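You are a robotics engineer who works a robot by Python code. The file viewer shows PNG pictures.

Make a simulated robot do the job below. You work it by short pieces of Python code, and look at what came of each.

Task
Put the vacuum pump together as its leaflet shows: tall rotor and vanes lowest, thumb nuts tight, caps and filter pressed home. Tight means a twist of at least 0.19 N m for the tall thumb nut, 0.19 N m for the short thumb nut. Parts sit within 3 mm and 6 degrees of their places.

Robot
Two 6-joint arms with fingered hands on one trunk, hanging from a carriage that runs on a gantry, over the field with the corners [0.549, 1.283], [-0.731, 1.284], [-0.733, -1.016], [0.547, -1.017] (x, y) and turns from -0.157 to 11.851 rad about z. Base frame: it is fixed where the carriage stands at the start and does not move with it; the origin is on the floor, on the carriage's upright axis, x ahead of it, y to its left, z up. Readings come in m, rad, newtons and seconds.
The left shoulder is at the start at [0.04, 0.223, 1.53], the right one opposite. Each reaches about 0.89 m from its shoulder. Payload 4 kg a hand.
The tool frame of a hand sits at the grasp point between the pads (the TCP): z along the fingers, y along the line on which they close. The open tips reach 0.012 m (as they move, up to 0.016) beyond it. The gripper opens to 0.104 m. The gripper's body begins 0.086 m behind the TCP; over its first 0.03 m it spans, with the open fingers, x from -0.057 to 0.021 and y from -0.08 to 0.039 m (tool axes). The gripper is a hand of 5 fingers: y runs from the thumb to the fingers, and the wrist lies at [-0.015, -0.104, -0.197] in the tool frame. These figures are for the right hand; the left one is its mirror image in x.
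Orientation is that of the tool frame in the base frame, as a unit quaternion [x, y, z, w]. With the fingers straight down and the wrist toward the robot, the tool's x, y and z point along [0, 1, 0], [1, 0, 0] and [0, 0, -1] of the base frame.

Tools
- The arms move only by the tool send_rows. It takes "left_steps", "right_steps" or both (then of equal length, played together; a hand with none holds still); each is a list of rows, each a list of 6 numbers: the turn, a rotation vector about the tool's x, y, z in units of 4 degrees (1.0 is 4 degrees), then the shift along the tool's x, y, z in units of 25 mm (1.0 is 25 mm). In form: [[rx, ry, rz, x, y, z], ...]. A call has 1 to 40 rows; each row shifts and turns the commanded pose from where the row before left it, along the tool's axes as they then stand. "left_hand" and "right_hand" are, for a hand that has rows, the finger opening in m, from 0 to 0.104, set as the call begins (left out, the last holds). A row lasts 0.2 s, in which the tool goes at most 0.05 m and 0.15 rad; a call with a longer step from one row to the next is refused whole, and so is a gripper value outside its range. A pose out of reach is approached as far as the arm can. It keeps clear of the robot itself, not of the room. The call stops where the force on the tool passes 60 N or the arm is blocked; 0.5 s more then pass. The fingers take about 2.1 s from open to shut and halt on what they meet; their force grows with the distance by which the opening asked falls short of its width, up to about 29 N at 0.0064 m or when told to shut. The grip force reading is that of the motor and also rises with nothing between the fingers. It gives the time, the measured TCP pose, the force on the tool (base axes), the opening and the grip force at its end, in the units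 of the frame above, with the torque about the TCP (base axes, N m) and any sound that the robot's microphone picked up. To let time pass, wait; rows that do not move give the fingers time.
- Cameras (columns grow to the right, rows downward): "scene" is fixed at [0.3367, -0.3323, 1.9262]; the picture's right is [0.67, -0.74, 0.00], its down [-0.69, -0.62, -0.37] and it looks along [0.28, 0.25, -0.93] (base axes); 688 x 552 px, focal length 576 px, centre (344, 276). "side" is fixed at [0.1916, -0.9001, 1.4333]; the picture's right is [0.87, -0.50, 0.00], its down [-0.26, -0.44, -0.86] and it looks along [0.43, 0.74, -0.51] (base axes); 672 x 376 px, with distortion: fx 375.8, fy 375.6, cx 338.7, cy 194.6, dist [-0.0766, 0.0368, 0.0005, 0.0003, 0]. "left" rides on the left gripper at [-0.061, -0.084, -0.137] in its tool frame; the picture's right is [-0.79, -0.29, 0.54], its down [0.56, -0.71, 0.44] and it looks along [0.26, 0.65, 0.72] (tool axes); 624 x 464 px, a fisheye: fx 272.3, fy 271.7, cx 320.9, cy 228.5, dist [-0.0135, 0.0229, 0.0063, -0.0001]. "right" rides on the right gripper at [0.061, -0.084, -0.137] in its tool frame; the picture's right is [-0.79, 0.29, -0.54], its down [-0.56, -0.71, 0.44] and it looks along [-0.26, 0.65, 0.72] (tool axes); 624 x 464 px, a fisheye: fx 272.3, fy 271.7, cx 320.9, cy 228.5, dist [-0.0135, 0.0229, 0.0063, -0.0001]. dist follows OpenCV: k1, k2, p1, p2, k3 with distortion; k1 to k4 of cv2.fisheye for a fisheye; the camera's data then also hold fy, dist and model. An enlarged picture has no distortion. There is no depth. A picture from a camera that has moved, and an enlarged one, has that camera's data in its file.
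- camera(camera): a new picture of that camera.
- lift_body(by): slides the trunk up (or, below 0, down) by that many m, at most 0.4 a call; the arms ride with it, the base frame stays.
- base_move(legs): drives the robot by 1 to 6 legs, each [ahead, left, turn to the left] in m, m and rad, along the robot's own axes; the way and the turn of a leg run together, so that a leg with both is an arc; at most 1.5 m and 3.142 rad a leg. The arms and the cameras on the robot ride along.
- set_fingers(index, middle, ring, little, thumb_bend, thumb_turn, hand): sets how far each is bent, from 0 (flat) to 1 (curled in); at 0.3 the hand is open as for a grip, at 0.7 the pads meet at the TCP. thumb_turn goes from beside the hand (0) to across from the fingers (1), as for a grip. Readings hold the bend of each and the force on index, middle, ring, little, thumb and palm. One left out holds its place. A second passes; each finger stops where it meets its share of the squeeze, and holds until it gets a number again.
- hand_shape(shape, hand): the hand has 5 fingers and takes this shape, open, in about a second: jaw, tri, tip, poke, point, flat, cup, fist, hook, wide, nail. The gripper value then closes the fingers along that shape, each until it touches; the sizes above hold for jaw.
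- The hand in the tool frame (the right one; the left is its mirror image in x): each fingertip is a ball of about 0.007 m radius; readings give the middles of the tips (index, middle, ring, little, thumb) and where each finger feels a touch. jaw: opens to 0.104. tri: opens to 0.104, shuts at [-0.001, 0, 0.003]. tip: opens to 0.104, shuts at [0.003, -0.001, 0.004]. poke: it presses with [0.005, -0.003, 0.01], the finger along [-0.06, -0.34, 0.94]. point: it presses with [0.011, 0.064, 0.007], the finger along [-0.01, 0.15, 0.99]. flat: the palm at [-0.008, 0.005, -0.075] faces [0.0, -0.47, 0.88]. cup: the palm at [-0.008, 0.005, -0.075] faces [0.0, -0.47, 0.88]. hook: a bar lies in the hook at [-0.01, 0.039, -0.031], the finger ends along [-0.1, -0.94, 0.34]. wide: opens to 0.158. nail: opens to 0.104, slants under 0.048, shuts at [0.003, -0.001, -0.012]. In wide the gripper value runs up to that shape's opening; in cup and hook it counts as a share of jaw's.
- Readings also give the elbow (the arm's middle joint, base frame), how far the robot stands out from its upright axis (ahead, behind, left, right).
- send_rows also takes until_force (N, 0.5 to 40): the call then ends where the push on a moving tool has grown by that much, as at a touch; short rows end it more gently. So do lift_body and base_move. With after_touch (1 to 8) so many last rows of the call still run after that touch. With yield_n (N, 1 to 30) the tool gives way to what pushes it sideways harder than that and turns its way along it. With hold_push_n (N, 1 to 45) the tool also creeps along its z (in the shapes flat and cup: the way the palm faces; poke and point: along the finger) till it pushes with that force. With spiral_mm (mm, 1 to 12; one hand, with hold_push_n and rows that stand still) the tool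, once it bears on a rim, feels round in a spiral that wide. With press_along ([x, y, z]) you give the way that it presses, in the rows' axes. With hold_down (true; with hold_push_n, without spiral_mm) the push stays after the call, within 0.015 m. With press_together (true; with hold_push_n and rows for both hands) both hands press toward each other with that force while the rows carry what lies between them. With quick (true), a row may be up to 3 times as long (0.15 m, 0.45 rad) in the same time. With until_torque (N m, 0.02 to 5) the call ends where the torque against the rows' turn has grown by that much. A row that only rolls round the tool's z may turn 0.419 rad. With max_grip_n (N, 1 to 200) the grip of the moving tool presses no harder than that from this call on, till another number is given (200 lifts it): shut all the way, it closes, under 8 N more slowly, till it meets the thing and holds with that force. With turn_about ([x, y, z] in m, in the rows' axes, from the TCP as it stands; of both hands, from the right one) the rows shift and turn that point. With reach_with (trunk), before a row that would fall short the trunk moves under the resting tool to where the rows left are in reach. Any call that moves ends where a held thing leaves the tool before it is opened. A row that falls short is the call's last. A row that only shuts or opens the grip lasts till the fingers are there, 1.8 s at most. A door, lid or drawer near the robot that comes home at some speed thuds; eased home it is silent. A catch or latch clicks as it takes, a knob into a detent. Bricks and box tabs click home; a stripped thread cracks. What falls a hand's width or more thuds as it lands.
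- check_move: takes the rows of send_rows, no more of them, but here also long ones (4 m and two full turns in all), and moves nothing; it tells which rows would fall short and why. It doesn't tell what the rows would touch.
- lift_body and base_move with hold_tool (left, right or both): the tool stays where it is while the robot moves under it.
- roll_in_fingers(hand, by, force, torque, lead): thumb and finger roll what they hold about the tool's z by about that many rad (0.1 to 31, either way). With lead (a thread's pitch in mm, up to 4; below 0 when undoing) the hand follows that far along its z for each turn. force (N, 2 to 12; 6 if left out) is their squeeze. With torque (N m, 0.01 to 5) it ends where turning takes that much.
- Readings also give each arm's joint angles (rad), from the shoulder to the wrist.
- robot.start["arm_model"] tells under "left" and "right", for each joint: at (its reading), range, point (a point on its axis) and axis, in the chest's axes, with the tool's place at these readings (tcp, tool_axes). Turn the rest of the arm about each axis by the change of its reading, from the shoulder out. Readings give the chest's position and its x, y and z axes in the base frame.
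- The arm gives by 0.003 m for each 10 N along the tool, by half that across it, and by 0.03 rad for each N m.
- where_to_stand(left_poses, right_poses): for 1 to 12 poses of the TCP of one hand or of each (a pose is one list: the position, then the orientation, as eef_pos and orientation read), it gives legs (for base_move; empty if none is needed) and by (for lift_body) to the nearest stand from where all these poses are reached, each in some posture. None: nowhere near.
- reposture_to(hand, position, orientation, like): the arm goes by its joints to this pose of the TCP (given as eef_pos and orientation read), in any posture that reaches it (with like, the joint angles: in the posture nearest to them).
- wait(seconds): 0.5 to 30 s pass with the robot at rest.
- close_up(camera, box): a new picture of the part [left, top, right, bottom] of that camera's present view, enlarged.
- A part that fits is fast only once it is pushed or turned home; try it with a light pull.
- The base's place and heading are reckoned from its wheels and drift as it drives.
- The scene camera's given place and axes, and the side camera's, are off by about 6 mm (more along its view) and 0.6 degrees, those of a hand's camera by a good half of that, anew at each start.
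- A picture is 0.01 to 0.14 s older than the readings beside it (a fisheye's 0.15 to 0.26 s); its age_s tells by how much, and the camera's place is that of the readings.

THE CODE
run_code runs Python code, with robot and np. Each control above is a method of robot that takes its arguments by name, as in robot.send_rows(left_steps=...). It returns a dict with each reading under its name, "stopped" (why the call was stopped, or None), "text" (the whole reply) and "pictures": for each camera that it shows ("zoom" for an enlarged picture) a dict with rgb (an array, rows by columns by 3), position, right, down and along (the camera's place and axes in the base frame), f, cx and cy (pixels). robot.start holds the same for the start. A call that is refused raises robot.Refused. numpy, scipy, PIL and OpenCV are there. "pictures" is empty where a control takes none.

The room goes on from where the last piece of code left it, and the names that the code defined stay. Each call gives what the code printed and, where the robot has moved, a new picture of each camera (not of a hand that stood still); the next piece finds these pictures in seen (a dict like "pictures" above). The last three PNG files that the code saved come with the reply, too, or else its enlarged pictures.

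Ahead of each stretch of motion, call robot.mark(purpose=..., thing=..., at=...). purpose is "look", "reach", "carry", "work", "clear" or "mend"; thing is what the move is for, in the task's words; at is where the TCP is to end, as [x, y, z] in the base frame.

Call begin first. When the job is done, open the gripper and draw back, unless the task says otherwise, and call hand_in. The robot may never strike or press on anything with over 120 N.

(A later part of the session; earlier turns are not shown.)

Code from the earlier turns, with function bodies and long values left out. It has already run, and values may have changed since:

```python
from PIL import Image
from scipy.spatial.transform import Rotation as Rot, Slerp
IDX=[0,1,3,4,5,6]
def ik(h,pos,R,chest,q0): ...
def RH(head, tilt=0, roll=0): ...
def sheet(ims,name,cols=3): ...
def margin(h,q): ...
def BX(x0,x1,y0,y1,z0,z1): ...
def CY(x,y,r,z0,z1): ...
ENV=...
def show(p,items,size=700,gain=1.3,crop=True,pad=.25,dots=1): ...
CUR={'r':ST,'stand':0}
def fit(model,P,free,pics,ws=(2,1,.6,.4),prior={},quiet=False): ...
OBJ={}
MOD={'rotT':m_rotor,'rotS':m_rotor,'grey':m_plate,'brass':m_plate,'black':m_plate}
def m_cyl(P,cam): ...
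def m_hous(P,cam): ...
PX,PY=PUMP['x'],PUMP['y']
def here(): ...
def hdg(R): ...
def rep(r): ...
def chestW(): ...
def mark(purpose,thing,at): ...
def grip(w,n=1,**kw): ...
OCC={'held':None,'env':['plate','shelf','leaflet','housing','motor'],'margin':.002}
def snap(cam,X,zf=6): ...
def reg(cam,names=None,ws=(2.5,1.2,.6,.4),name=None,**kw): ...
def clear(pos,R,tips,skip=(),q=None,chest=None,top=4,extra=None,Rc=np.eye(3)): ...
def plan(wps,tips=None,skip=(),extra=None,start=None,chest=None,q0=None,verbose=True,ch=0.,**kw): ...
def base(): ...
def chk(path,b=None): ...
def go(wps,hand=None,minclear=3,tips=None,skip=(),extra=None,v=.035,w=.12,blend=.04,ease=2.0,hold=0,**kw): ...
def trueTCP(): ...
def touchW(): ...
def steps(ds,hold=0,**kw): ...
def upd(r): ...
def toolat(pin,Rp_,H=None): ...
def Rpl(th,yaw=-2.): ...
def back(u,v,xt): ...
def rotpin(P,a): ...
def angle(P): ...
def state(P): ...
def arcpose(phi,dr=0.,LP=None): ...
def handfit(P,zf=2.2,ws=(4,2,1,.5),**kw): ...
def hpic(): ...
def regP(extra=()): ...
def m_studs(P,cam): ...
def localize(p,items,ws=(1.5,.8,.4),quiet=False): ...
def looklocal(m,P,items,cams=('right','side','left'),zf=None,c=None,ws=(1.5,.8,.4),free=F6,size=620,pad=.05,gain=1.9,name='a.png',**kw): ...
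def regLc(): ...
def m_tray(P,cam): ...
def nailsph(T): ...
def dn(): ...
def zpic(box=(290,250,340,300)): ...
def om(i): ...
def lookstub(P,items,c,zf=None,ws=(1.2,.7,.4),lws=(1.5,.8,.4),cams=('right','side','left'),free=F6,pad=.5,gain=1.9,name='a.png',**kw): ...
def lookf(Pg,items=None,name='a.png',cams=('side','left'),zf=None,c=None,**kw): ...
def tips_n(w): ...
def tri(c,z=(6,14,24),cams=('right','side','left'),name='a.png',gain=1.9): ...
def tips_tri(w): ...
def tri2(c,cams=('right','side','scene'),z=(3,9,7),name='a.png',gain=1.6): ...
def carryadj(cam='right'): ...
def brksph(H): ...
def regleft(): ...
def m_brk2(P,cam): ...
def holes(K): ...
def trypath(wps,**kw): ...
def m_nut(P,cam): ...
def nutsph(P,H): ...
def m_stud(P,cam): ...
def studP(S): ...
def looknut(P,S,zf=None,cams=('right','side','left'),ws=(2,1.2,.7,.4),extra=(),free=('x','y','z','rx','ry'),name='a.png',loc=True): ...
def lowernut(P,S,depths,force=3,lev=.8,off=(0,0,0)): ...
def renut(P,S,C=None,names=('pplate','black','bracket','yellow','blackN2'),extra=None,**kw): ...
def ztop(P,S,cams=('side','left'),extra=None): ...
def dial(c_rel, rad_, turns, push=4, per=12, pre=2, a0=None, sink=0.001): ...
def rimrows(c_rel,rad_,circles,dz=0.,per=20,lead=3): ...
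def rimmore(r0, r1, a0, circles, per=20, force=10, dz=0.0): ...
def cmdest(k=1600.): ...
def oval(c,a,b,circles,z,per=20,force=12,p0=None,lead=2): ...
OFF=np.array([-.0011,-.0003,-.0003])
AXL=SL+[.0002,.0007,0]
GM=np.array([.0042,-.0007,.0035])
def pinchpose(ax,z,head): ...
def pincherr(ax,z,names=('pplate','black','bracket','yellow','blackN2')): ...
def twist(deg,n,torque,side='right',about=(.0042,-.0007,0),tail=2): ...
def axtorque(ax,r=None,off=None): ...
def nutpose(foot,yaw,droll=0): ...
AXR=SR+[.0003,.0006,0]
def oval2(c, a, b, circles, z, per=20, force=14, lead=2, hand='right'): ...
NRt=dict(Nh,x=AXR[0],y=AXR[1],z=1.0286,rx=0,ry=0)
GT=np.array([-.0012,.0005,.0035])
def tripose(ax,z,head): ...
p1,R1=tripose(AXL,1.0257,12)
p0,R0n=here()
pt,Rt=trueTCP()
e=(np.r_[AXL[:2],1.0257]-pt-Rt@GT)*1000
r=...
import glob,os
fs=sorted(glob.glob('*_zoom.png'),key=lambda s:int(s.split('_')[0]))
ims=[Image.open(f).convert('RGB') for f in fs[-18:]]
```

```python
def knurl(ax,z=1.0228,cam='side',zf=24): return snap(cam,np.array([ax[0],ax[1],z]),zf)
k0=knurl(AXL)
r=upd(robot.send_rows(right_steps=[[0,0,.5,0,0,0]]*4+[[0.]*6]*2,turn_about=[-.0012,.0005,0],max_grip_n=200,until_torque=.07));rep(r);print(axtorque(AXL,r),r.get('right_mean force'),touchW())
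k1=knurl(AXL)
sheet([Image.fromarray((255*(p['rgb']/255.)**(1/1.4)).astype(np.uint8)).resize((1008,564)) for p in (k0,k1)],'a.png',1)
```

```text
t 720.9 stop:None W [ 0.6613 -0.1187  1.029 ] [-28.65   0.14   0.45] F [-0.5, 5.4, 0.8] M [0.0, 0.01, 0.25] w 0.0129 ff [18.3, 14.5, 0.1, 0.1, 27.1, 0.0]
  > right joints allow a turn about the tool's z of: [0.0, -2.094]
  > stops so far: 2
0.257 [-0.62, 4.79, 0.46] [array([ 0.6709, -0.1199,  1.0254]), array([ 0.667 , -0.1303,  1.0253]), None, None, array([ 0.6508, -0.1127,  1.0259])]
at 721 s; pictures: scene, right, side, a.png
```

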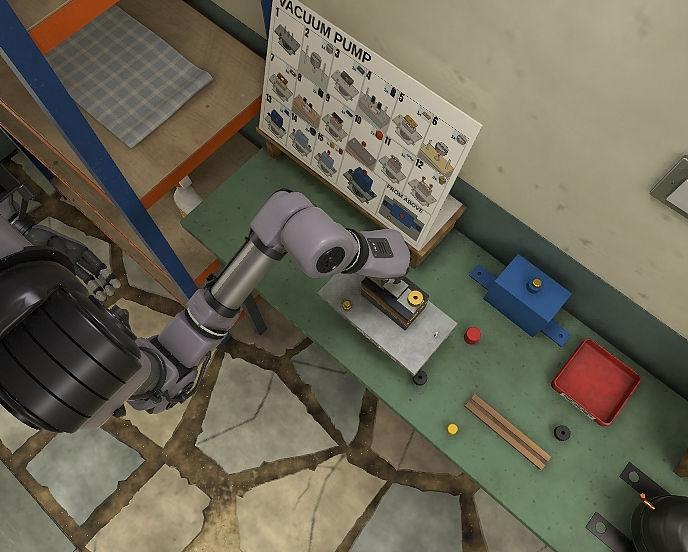

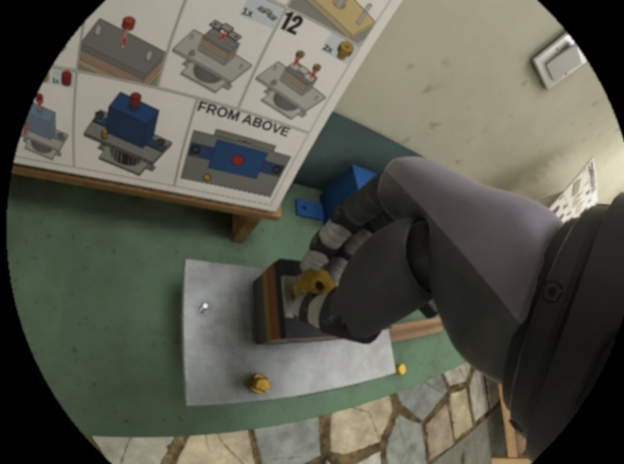

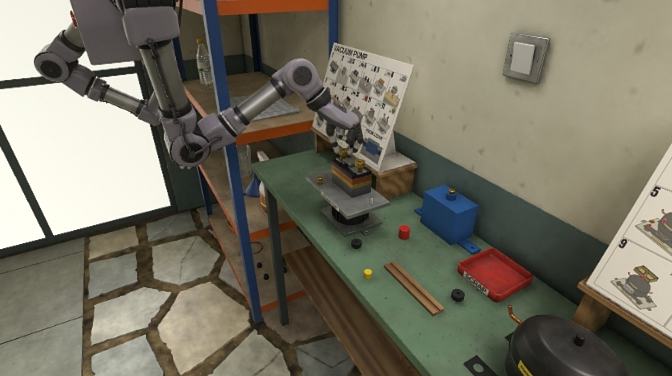

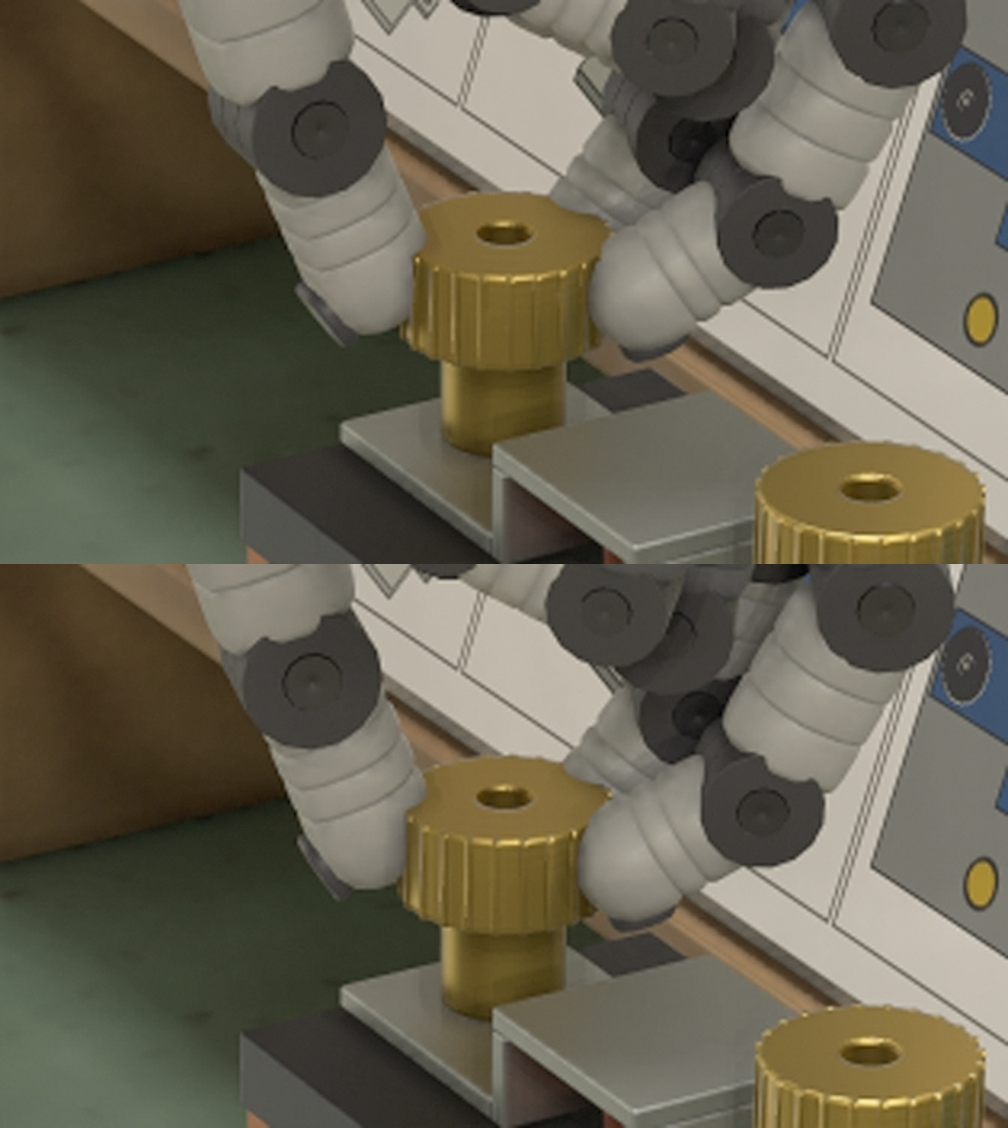

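```python
r=grip(.042,1,max_grip_n=200)
p1,R1=tripose(AXR,1.0257,12);p0,R0n=here()
mark('work','tall thumb nut',p1)
go([(p0+[0,0,.022],R0n),(p1+[0,0,.022],R1),(p1+[0,0,.003],R1)],v=.02,w=.13,blend=.014,minclear=2,hold=2,tips=tips_tri(.042))
OCC['held']=None;reg('right',['pplate','black','bracket','nutL','nutR','blackN2'],prior=(.006,.004));pt,Rt=trueTCP();e=(np.r_[AXR[:2],1.0257]-pt-Rt@GT)*1000;print(e)
kl=knurl(AXL);k0=knurl(AXR)
if np.abs(e).max()<7:
    r=steps([e*.5,e],right_hand=.033)
    r=grip(0.,2,max_grip_n=25);print(touchW())
    r=twist(16,8,.21,about=(-.0012,.0005,0));print(axtorque(AXR,r),r.get('right_mean force'))
k1=knurl(AXR)
sheet([Image.fromarray((255*(p['rgb']/255.)**(1/1.4)).astype(np.uint8)).resize((1008,564)) for p in (k0,k1)],'a.png',1)
```

```text
t 722.8 stop:None W [ 0.6613 -0.1197  1.0293] [-28.65  -0.08   0.31] F [0.2, 0.2, 0.6] M [-0.01, -0.03, 0.02] w 0.0425 ff [0.0, 0.0, 0.0, 0.0, 0.0, 0.1]
  > right joints allow a turn about the tool's z of: [0.0, -2.094]
  > stops so far: 2
  tips [[0.0077, 0.028, 0.0038], [-0.0098, 0.0274, 0.0038], [-0.0256, -0.0072, -0.0567], [-0.0422, -0.0089, -0.0626], [0.0, -0.0291, 0.0036]] grip 0.0 bend [0.54, 0.54, 0.95, 0.97, 0.54, 1.0]
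10 rows ikerr 0.0000 margins [0.99 0.21 0.26 2.27 0.41 2.67] |j6|>1.26 qend [-0.17  0.66  2.19  0.58 -1.26  0.17] 
   [(8.7, 'nutR', 't', 0.96), (9.0, 'nutL', 't', 0.0), (10.1, 'bracket', 'm', 0.0), (21.2, 'studR', 't', 0.96), (21.7, 'stack', 'm', 0.96), (22.2, 'studL', 'm', 0.0)]
t 725.3 stop:None W [ 0.6595 -0.2021  1.0347] [11.78 -0.32  0.03] F [-0.3, 0.5, -0.8] M [0.02, 0.08, 0.03] w 0.0428 ff [0.0, 0.1, 0.1, 0.0, 0.1, 0.0]
  > right joints allow a turn about the tool's z of: [1.92, -1.571]
  > stops so far: 2
  miss mm [ 0.18 -0.99  2.2 ] deg [-0.03  0.32 -0.22]
['pplate', 'black', 'bracket', 'nutL', 'nutR', 'blackN2']
right reg [-1.98 -1.05 -0.57] [ 0.09 -0.06 -0.1 ] [(160, 0.54), (194, 0.71), (444, 0.65), (165, 0.54), (146, 0.76), (157, 0.73)]
[ 0.9191  1.8129 -4.2118]
t 726.2 stop:None W [ 0.659  -0.2009  1.0298] [11.78 -0.25 -0.06] F [-0.8, -0.1, 0.3] M [-0.03, -0.02, 0.02] w 0.0296 ff [0.1, 0.0, 0.0, 0.0, 1.5, 0.0]
  > right joints allow a turn about the tool's z of: [1.92, -1.571]
  > stops so far: 2
  tip [ 0.6781 -0.1895  1.0271] [None, None, None, None, array([ 0.6465, -0.201 ,  1.0276])]
t 728.1 stop:None W [ 0.6596 -0.2006  1.0295] [11.94 -0.25 -0.06] F [1.7, 0.4, -0.6] M [0.0, -0.03, 0.04] w 0.0153 ff [11.4, 11.7, 0.1, 0.0, 20.6, 0.1]
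  > right joints allow a turn about the tool's z of: [1.92, -1.571]
  > stops so far: 2
  tips [[0.0077, 0.0141, 0.0028], [-0.0098, 0.012, 0.0038], [-0.0274, -0.0061, -0.0637], [-0.042, -0.0093, -0.068], [-0.001, -0.0171, 0.0023]] grip 25.0 bend [0.65, 0.66, 1.0, 1.0, 0.61, 1.0]
[array([ 0.6679, -0.1923,  1.0257]), array([ 0.6701, -0.2064,  1.0257]), None, None, array([ 0.6475, -0.2028,  1.0273])]
t 730.1 stop:stopped in row 6 (right hand): the torque grew by the amount asked; the commanded pose is now the measured one W [ 0.6609 -0.2003  1.0287] [ 1.31 -0.25 -0.24] F [1.0, -1.4, 0.5] M [-0.02, 0.02, 0.27] w 0.0146 ff [12.1, 11.8, 0.0, 0.0, 23.0, 0.0]
  > right joints allow a turn about the tool's z of: [1.745, -1.745]
  > stops so far: 2
  > stopped in row 6 (right hand): the torque grew by the amount asked; the commanded pose is now the measured one
turned 10.63 [array([ 0.6691, -0.1947,  1.0257]), array([ 0.6709, -0.2077,  1.0248]), None, None, array([ 0.6482, -0.2016,  1.0268])]
0.267 None
at 730 s; pictures: scene, right, side, a.png
```

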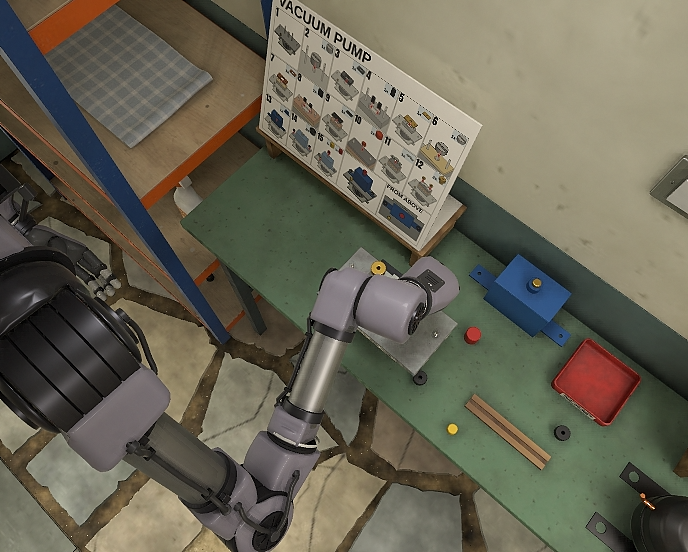

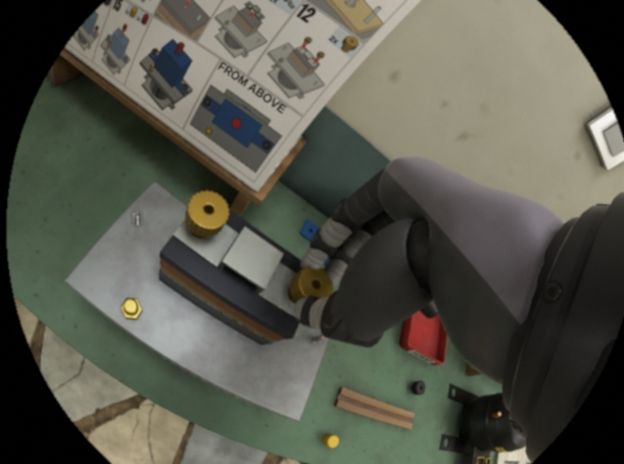

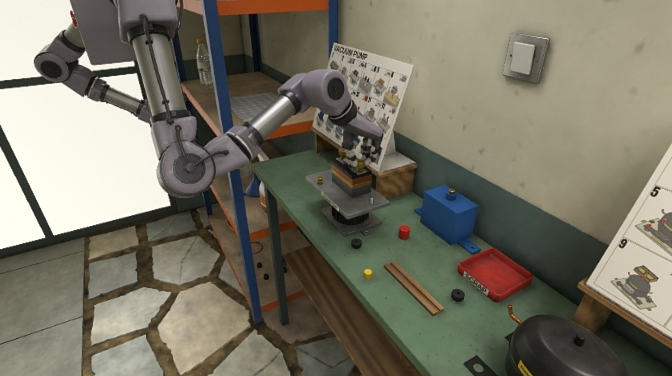

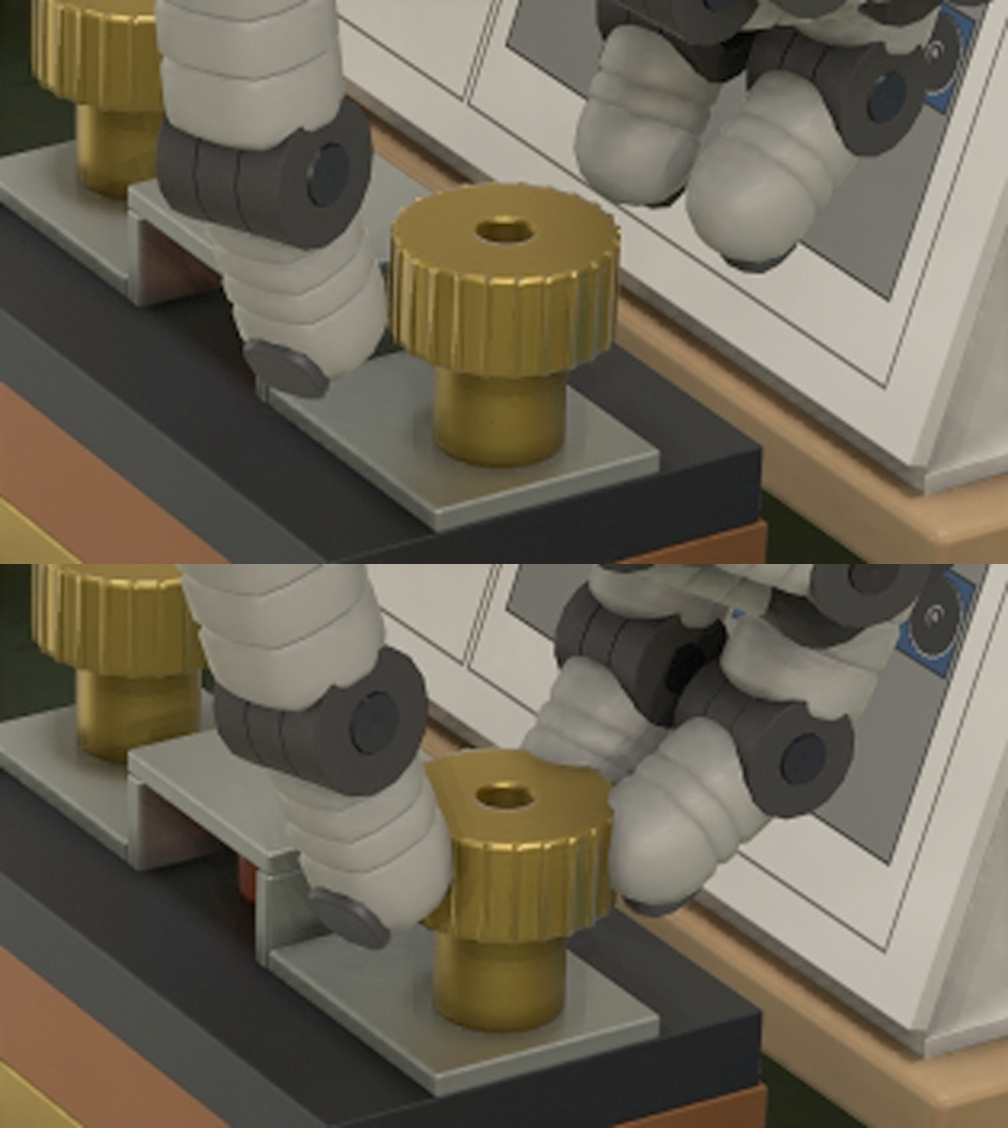

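View /workdir/runs/start0/leaf.png

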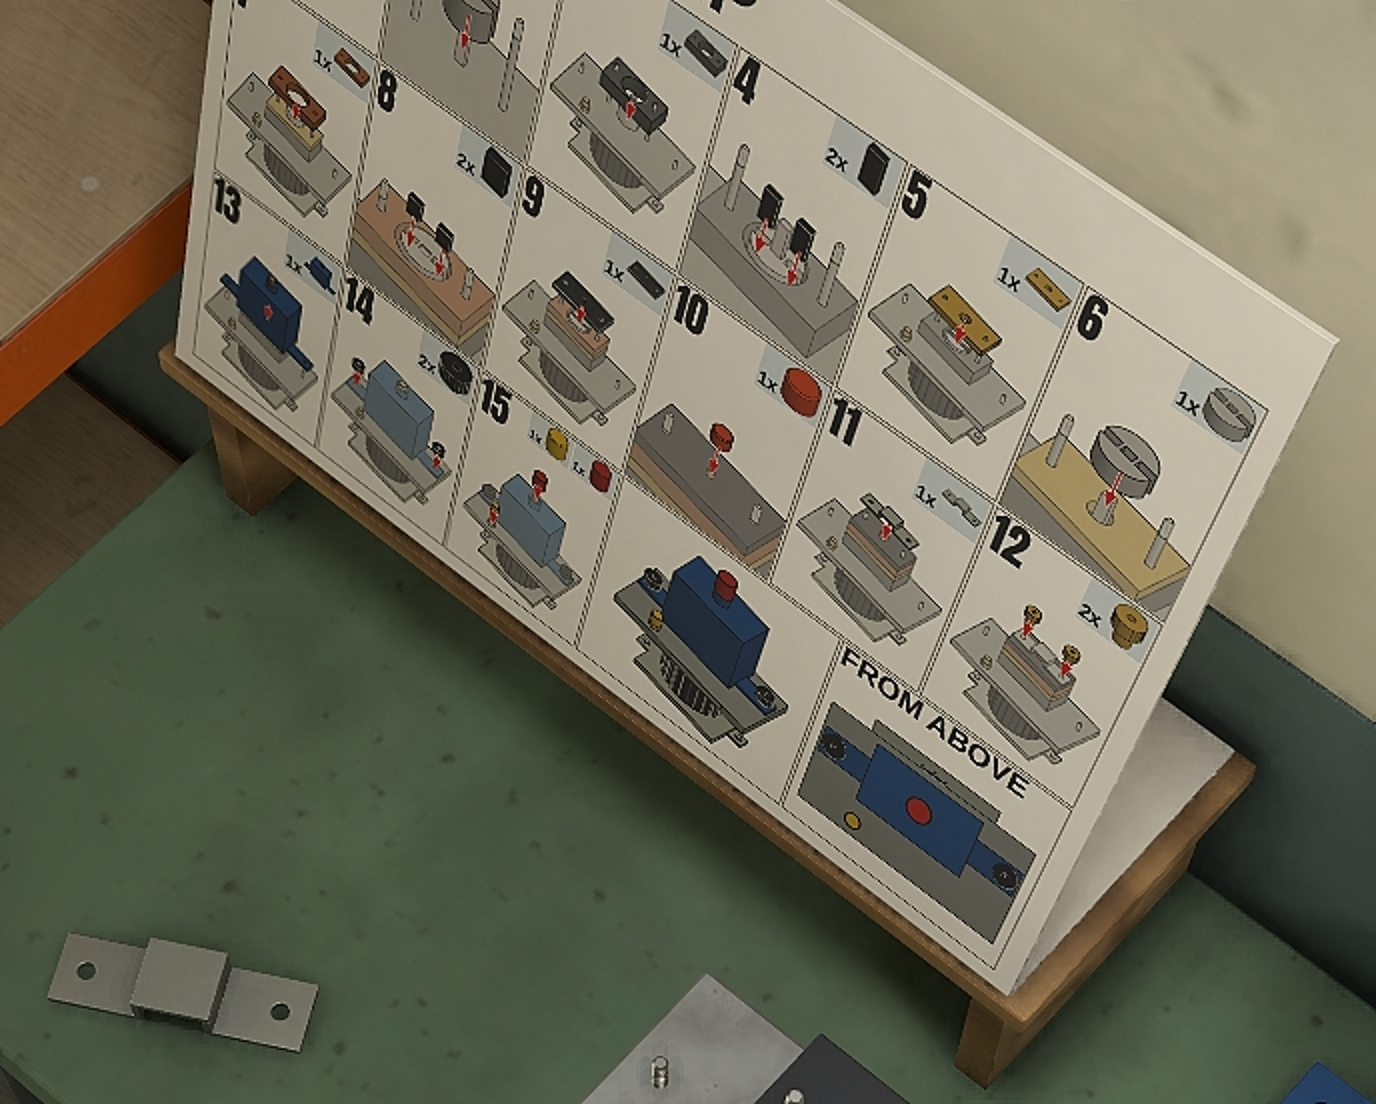

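```python
import inspect
c=np.array([.850,-.339,.90])
ps=[snap(k,c,z) for k,z in (('scene',4),('side',4),('right',2.5))]
sheet([Image.fromarray((255*(p['rgb']/255.)**(1/1.5)).astype(np.uint8)).resize((660,int(660*p['rgb'].shape[0]/p['rgb'].shape[1]))) for p in ps],'a.png')
for k in ('housing','neck','flangeH','wall'):
    print(k,ENV[k],getattr(ENV[k],'__closure__',None) and [c.cell_contents for c in ENV[k].__closure__])
```

```text
housing <function BX.<locals>.<lambda> at 0x7f4b5a2191c0> [0.812, 0.888, -0.4, -0.279, 0.838, 0.936]
neck <function CY.<locals>.<lambda> at 0x7f4b5a7e5800> [0.012, 0.85, -0.336, 0.9, 0.96]
flangeH <function BX.<locals>.<lambda> at 0x7f4b5a219260> [0.833, 0.868, -0.452, -0.226, 0.838, 0.843]
wall <function BX.<locals>.<lambda> at 0x7f4b5a218860> [0.902, 1.2, -2, 2, 0, 3]
at 730 s; pictures: a.png
```

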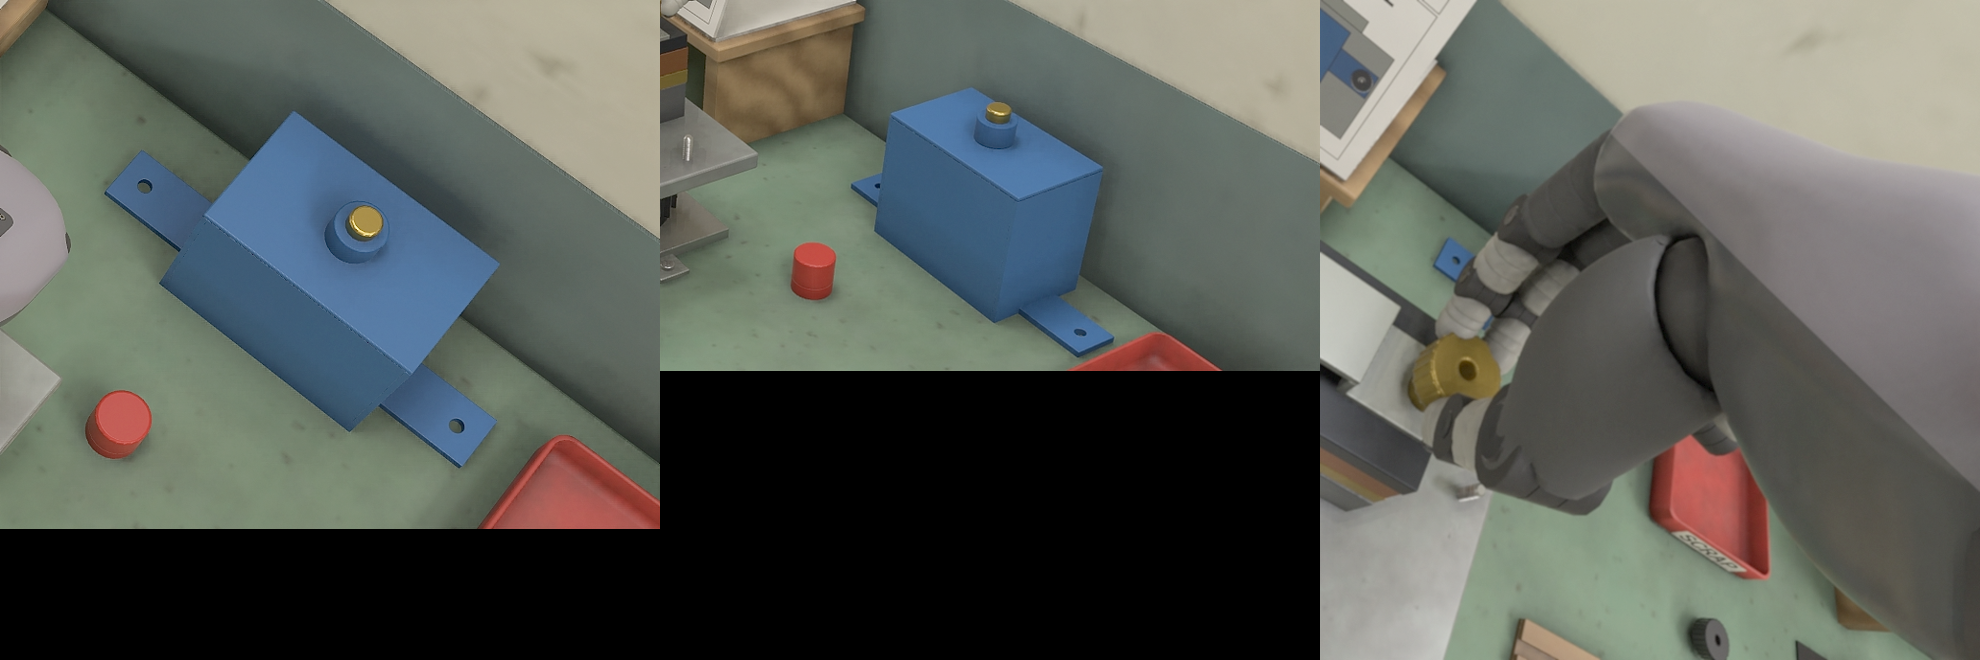

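```python
Hs=OBJ['housing']
c=np.array([.850,-.339,.93])
ps=[localize(snap(k,c-[0,0,.04],z),[(m_hous,Hs)]) for k,z in (('scene',5),('side',5))]
col=dict(x=Hs['x'],y=Hs['y'],z=.950,yaw=0,r=.013,h=.0145,parts='tvb')
col=fit(m_cyl,col,('x','y','z','r','h'),ps,(3,2,1,.5))
nk=dict(x=Hs['x'],y=Hs['y'],z=.961,yaw=0,r=.0075,h=.01,parts='tvb')
nk=fit(m_cyl,nk,('x','y','z','r','h'),ps,(3,2,1,.5))
ps2=[dict(snap(k,c+[0,0,.02],z)) for k,z in (('scene',16),('side',16))]
sheet([show(p,[(m_cyl,col),(m_cyl,nk)],700,pad=.4,dots=.6) for p in ps]+[show(p,[],700,crop=False) for p in ps2],'a.png',2)
```

```text
scene local shift mm [-0.24  0.12] 566 0.91
side local shift mm [-0.06 -0.02] 503 0.96
{'x': 849.49, 'y': -339.42, 'z': 951.89, 'r': 12.64, 'h': 15.72} [('scene', 141, 0.8), ('side', 133, 0.83)]
{'x': 849.73, 'y': -339.22, 'z': 959.38, 'r': 7.78, 'h': 6.98} [('scene', 102, 0.88), ('side', 103, 0.89)]
at 730 s; pictures: a.png
```

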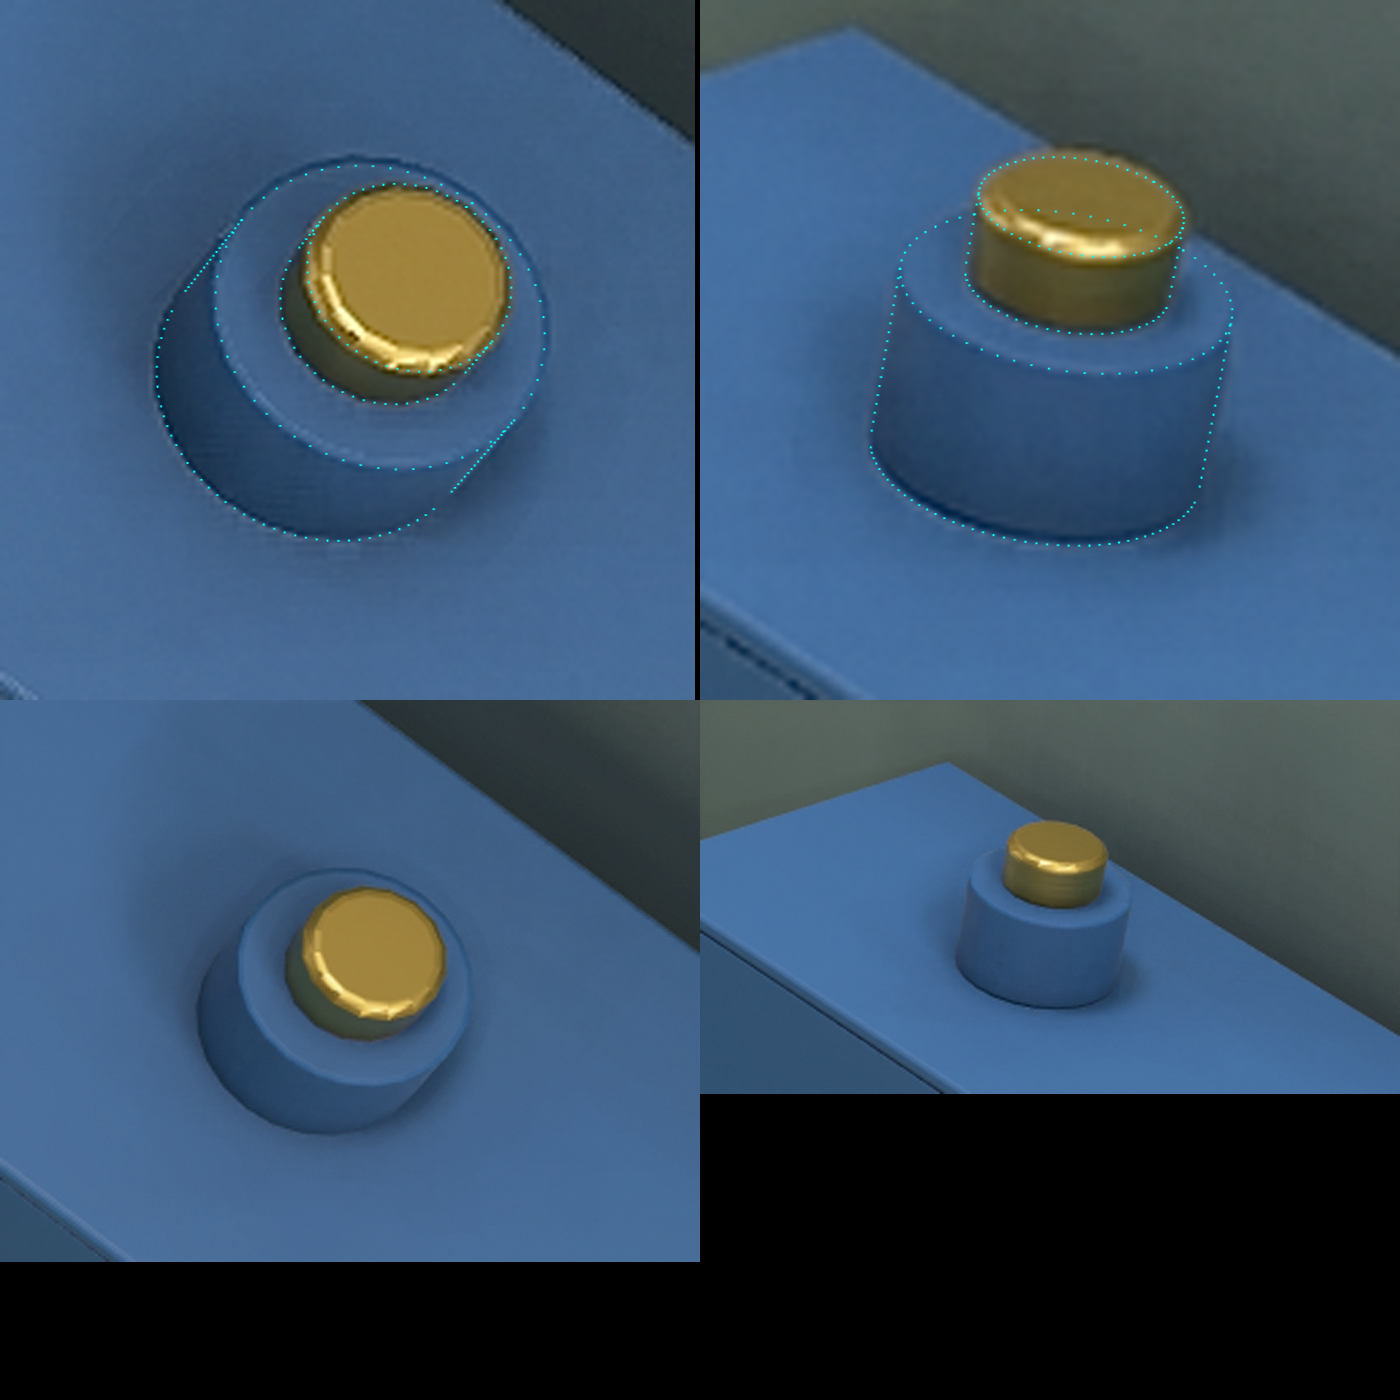

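```python
print(GT,GM,OFF,base(),chestW()[0]); print(np.array(CUR['r']['right_fingertips']),CUR['r']['right_width'])
Tg=np.array(CUR['r']['right_fingertips']);q0=np.array(CUR['r']['right_joint angles']);ch=chestW()[0]
COL=np.array([.8497,-.3393,.9465])
ENV['neck']=(lambda f,g:(lambda X:np.minimum(f(X),g(X))))(CY(.8497,-.3393,.0127,.9,.952),CY(.8497,-.3393,.0078,.9,.960)) if False else ENV['neck']
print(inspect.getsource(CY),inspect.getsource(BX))
for head in(-30,-20,-10,0,10):
  for tilt in(0,6,12):
    R=RH(head,tilt,0);p=COL-R@GT
    q,e=ik('right',p,R,ch,q0)
    print(head,tilt,'err %.4f'%e,np.round(margin('right',q),2),np.round(q[IDX],2),clear(p,R,tips_tri(.042),('neck',),q,ch,3))
```

```text
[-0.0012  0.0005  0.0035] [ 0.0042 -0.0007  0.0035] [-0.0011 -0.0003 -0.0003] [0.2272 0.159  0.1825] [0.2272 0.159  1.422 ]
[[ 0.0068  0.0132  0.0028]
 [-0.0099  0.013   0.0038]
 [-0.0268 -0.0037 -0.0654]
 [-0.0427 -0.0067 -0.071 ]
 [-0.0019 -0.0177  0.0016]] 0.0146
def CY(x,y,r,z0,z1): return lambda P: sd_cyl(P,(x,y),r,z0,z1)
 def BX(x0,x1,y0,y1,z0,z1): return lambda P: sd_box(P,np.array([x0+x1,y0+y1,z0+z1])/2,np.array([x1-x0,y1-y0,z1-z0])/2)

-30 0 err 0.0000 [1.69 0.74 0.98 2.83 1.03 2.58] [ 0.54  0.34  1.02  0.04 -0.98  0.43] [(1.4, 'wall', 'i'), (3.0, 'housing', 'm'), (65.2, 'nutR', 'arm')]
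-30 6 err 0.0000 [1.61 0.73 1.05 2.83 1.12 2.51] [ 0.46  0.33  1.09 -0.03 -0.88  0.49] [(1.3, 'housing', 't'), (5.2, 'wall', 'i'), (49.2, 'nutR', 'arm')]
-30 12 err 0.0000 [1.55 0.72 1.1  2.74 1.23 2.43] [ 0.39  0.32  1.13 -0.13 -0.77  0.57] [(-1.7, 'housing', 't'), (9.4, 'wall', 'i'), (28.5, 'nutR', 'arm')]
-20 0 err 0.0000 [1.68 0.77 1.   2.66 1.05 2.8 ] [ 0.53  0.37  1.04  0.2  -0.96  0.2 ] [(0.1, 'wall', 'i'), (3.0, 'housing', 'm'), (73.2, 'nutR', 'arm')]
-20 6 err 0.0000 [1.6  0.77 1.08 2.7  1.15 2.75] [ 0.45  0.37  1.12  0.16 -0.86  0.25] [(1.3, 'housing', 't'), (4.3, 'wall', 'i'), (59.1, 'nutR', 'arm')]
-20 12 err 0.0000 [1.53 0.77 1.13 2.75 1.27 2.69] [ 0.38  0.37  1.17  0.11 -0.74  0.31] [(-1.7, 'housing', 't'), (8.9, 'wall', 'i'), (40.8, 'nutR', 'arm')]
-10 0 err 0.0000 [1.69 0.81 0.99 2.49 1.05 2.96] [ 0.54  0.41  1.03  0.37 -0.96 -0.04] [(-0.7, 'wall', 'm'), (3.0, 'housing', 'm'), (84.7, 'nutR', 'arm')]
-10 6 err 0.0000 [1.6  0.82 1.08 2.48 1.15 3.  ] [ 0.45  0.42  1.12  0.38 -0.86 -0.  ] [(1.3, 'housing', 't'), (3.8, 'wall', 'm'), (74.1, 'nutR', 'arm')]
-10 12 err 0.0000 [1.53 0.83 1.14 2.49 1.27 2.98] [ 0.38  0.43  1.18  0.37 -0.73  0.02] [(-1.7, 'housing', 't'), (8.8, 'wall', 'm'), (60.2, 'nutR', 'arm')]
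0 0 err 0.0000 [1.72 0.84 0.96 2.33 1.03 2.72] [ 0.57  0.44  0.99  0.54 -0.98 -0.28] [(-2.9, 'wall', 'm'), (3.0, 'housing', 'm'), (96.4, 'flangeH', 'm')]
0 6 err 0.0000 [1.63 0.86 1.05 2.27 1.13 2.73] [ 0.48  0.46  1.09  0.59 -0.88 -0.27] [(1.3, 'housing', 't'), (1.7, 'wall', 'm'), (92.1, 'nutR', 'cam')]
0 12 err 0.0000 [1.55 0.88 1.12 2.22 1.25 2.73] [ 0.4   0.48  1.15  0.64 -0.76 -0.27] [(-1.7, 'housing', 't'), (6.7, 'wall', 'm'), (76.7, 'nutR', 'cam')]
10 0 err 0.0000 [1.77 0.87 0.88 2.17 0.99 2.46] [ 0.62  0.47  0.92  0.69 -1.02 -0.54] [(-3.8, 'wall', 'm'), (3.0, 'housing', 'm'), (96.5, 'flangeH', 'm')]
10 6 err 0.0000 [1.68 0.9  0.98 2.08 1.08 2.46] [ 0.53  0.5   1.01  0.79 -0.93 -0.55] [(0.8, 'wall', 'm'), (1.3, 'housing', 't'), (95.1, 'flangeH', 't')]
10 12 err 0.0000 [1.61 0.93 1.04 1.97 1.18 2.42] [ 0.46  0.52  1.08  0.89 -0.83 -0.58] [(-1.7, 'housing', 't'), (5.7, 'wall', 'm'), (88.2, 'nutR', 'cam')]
at 730 s; pictures: none, as the robot has not moved
```

```python
ENV['neck']=(lambda f,g:(lambda X:np.minimum(f(X),g(X))))(CY(.8497,-.3393,.0127,.9,.952),CY(.8497,-.3393,.0078,.9,.960))
ENV['housing']=BX(.8128,.8872,-.3995,-.279,.838,.9358)
print(q0[IDX])
def leanR(head,lean): return Rot.from_euler('y',-lean,degrees=True).as_matrix()@RH(head)
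for head in(-35,-25,-15,-5):
  for lean in(6,9):
    R=leanR(head,lean);p=COL+[0,0,.001]-R@GT
    q,e=ik('right',p,R,ch,q0);s=f'{head} {lean} wall {clear(p,R,tips_tri(.036),("neck","housing"),q,ch,1)} z {np.round(((Tg@R.T+p)[[0,1,4],2]-.936)*1000,1)}'
    for c in([.85,-.339,1.0],[.76,-.31,1.10],[.70,-.24,1.15],[PX,PY,1.15],[PX,PY,1.047]):
        q,e=ik('right',np.array(c)-R@GT,R,ch,q);s+=f'\n     e{e:.3f} {np.round(q[IDX],2)} m{margin("right",q).min():.2f}'
    print(s)
```

```text
[-0.141  0.525  2.192  0.382 -1.347  0.284]
-35 6 wall [(8.0, 'wall', 'i')] z [13.8 11.8 11.8]
     e0.000 [ 0.47  0.36  1.25  0.01 -1.07  0.57] m0.76
     e0.000 [ 0.24  0.52  1.88  0.13 -1.48  0.7 ] m0.52
     e0.000 [ 0.2   0.39  2.22  0.   -1.79  0.68] m0.21
     e0.000 [ 0.2  -0.05  2.34 -0.42 -1.85  0.36] m0.16
     e0.000 [-0.05 -0.05  2.19 -0.39 -1.48  0.51] m0.32
-35 9 wall [(10.3, 'wall', 'i')] z [14.5 12.  11. ]
     e0.000 [ 0.43  0.37  1.28  0.01 -1.02  0.61] m0.77
     e0.000 [ 0.2   0.54  1.9   0.13 -1.42  0.75] m0.59
     e0.000 [ 0.16  0.41  2.24  0.   -1.73  0.72] m0.27
     e0.000 [ 0.16 -0.06  2.37 -0.41 -1.79  0.38] m0.15
     e0.000 [-0.08 -0.05  2.21 -0.39 -1.41  0.54] m0.31
-25 6 wall [(6.2, 'wall', 'i')] z [13.8 12.  11.6]
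     e0.000 [ 0.45  0.4   1.27  0.16 -1.03  0.37] m0.81
     e0.000 [ 0.2   0.61  1.9   0.28 -1.4   0.6 ] m0.61
     e0.000 [ 0.14  0.52  2.25  0.19 -1.7   0.66] m0.26
     e0.000 [ 0.17  0.05  2.39 -0.22 -1.85  0.32] m0.12
     e0.000 [-0.08  0.04  2.23 -0.23 -1.46  0.41] m0.28
-25 9 wall [(8.6, 'wall', 'i')] z [14.5 12.4 10.7]
     e0.000 [ 0.41  0.41  1.3   0.16 -0.97  0.4 ] m0.81
     e0.000 [ 0.15  0.63  1.92  0.27 -1.33  0.64] m0.59
     e0.000 [ 0.09  0.55  2.28  0.18 -1.63  0.7 ] m0.24
     e0.000 [ 0.12  0.05  2.42 -0.22 -1.78  0.34] m0.10
     e0.000 [-0.12  0.04  2.25 -0.24 -1.39  0.43] m0.27
-15 6 wall [(5.7, 'wall', 'i')] z [13.7 12.2 11.5]
     e0.000 [ 0.45  0.45  1.28  0.32 -1.01  0.16] m0.85
     e0.000 [ 0.16  0.69  1.91  0.44 -1.31  0.48] m0.61
     e0.000 [ 0.07  0.69  2.28  0.38 -1.57  0.64] m0.24
     e0.000 [ 0.12  0.18  2.43 -0.   -1.83  0.32] m0.08
     e0.000 [-0.11  0.14  2.26 -0.06 -1.43  0.32] m0.25
-15 9 wall [(8.0, 'wall', 'i')] z [14.4 12.7 10.6]
     e0.000 [ 0.41  0.46  1.31  0.33 -0.95  0.18] m0.86
     e0.000 [ 0.12  0.72  1.93  0.43 -1.23  0.52] m0.58
     e0.000 [ 0.02  0.72  2.3   0.36 -1.48  0.69] m0.22
     e0.000 [ 0.08  0.19  2.46 -0.01 -1.76  0.33] m0.06
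     e0.000 [-0.15  0.14  2.28 -0.07 -1.35  0.34] m0.24
-5 6 wall [(3.9, 'wall', 'm')] z [13.6 12.4 11.5]
     e0.000 [ 0.46  0.49  1.27  0.49 -1.01 -0.06] m0.89
     e0.000 [ 0.14  0.77  1.9   0.6  -1.23  0.33] m0.61
     e0.000 [ 0.    0.87  2.28  0.56 -1.39  0.61] m0.24
     e0.000 [ 0.07  0.36  2.46  0.23 -1.76  0.34] m0.05
     e0.000 [-0.14  0.26  2.28  0.11 -1.39  0.25] m0.23
-5 9 wall [(6.3, 'wall', 'm')] z [14.3 13.  10.5]
     e0.000 [ 0.42  0.5   1.3   0.51 -0.95 -0.05] m0.90
     e0.000 [ 0.09  0.8   1.92  0.59 -1.14  0.37] m0.59
     e0.000 [-0.07  0.92  2.29  0.53 -1.28  0.67] m0.22
     e0.000 [ 0.02  0.38  2.48  0.22 -1.68  0.36] m0.03
     e0.000 [-0.18  0.26  2.29  0.1  -1.31  0.26] m0.22
at 730 s; pictures: none, as the robot has not moved
```

```python
mark('clear','tall thumb nut',here()[0]+[0,0,.022])
grip(.038,1,max_grip_n=200)
RHO=leanR(-30,7);pH=COL+[0,0,.0005]-RHO@GT-OFF
p0,R0n=here()
wps=[(p0+[0,0,.024],R0n),(np.array([.75,-.28,1.04]),leanR(-18,4)),(pH+[-.008,0,.045],RHO),(pH+[-.002,0,.028],RHO)]
path,s,w=trypath(wps,tips=tips_tri(.038),skip=('nutR',),blend=.03);print(s,w);plan(wps,tips=tips_tri(.038),blend=.03);print(chk(path))
```

```text
t 731.6 stop:None W [ 0.6608 -0.2001  1.0285] [ 0.9  -0.16 -0.16] F [0.4, -0.3, 0.5] M [-0.01, 0.02, 0.02] w 0.0394 ff [0.1, 0.0, 0.0, 0.1, 0.0, 0.0]
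  > right joints allow a turn about the tool's z of: [1.745, -1.745]
  > stops so far: 2
  tips [[0.0081, 0.026, 0.0038], [-0.0095, 0.0255, 0.0041], [-0.0257, -0.0075, -0.0557], [-0.0429, -0.0101, -0.062], [-0.0012, -0.0284, 0.0026]] grip 0.0 bend [0.56, 0.55, 0.96, 0.96, 0.54, 1.0]
11 rows ikerr 0.0000 margins [1.02 0.78 0.3  2.46 0.61 2.51] |j6|>0.96 qend [ 0.43  0.38  1.21  0.07 -0.96  0.49]  8.2
11 rows ikerr 0.0000 margins [1.02 0.78 0.3  2.46 0.61 2.51] |j6|>0.96 qend [ 0.43  0.38  1.21  0.07 -0.96  0.49] 
   [(6.5, 'nutR', 't', 0.0), (8.2, 'wall', 'i', 0.97), (17.5, 'neck', 't', 0.97), (18.4, 'bracket', 'i', 0.0), (20.7, 'studR', 't', 0.0), (25.4, 'stack', 'm', 0.0)]
every row is in reach
at 732 s; pictures: scene, right, side
```

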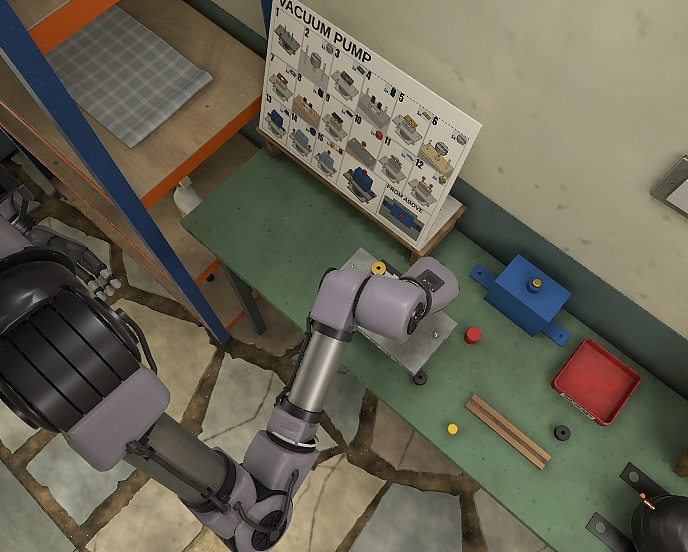

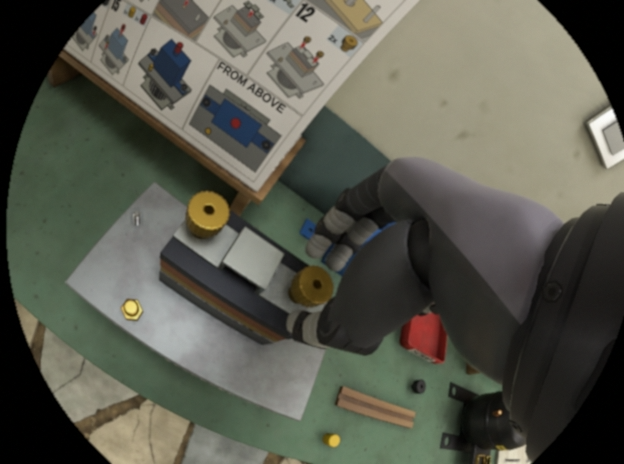

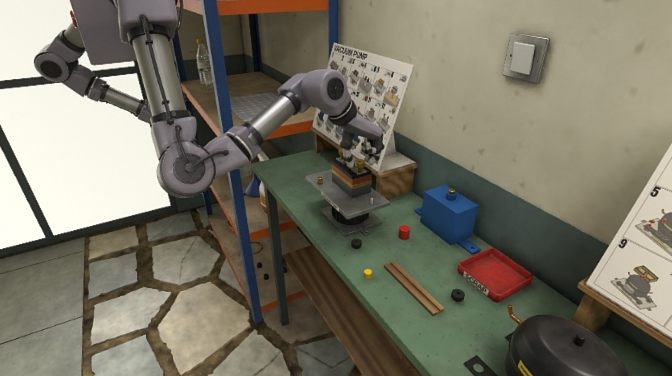

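```python
mark('reach','housing',pH)
wps=[(p0+[0,0,.028],R0n),(np.array([.75,-.28,1.04]),leanR(-18,4)),(pH+[-.008,0,.047],RHO),(pH+[-.002,0,.028],RHO)]
go(wps,tips=tips_tri(.039),blend=.025,hold=2)
OCC['held']=None
reg('right',['pplate','housing','red','blackN1','yellow','blackN2'],prior=(.008,.01),name='b.png')
pt,Rt=trueTCP();print('grip centre',pt+Rt@GT,'true-here',(pt-here()[0])*1000,hdg(Rt),hdg(RHO))
print(clear(pt,Rt,np.array(CUR['r']['right_fingertips'])))
tri([.85,-.339,.975],z=(2.5,8,8),cams=('right','side','scene'))
```

```text
11 rows ikerr 0.0000 margins [1.02 0.78 0.29 2.45 0.61 2.51] |j6|>0.96 qend [ 0.43  0.38  1.21  0.07 -0.96  0.49] 
   [(7.0, 'nutR', 't', 0.0), (8.1, 'wall', 'i', 0.97), (17.9, 'neck', 't', 0.97), (18.7, 'bracket', 'i', 0.0), (21.2, 'studR', 't', 0.0), (25.6, 'stack', 'm', 0.0)]
t 734.5 stop:None W [ 0.85   -0.3381  0.9819] [-30.21   5.95   3.46] F [-0.7, 0.8, 0.9] M [0.01, 0.01, -0.02] w 0.0397 ff [0.1, 0.1, 0.0, 0.1, 0.0, 0.1]
  > right joints allow a turn about the tool's z of: [1.396, -1.222]
  > stops so far: 2
  miss mm [ 1.5  -0.34  3.11] deg [ 0.    0.12 -0.03]
['housing', 'red', 'blackN2']
right reg [-1.86  0.15  0.66] [-0.21 -0.32  0.17] [(281, 0.93), (111, 0.7), (155, 0.74)]
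grip centre [ 0.8477 -0.3398  0.9787] true-here [-2.6131 -0.415   0.2643] [-30.0355   6.3328   3.4325] [-30.186    6.0584   3.5131]
[(9.4, 'wall', 'i'), (19.9, 'neck', 'm'), (33.9, 'housing', 't'), (86.8, 'leaflet', 'cam')]
at 734 s; pictures: scene, right, side, b.png, a.png
```

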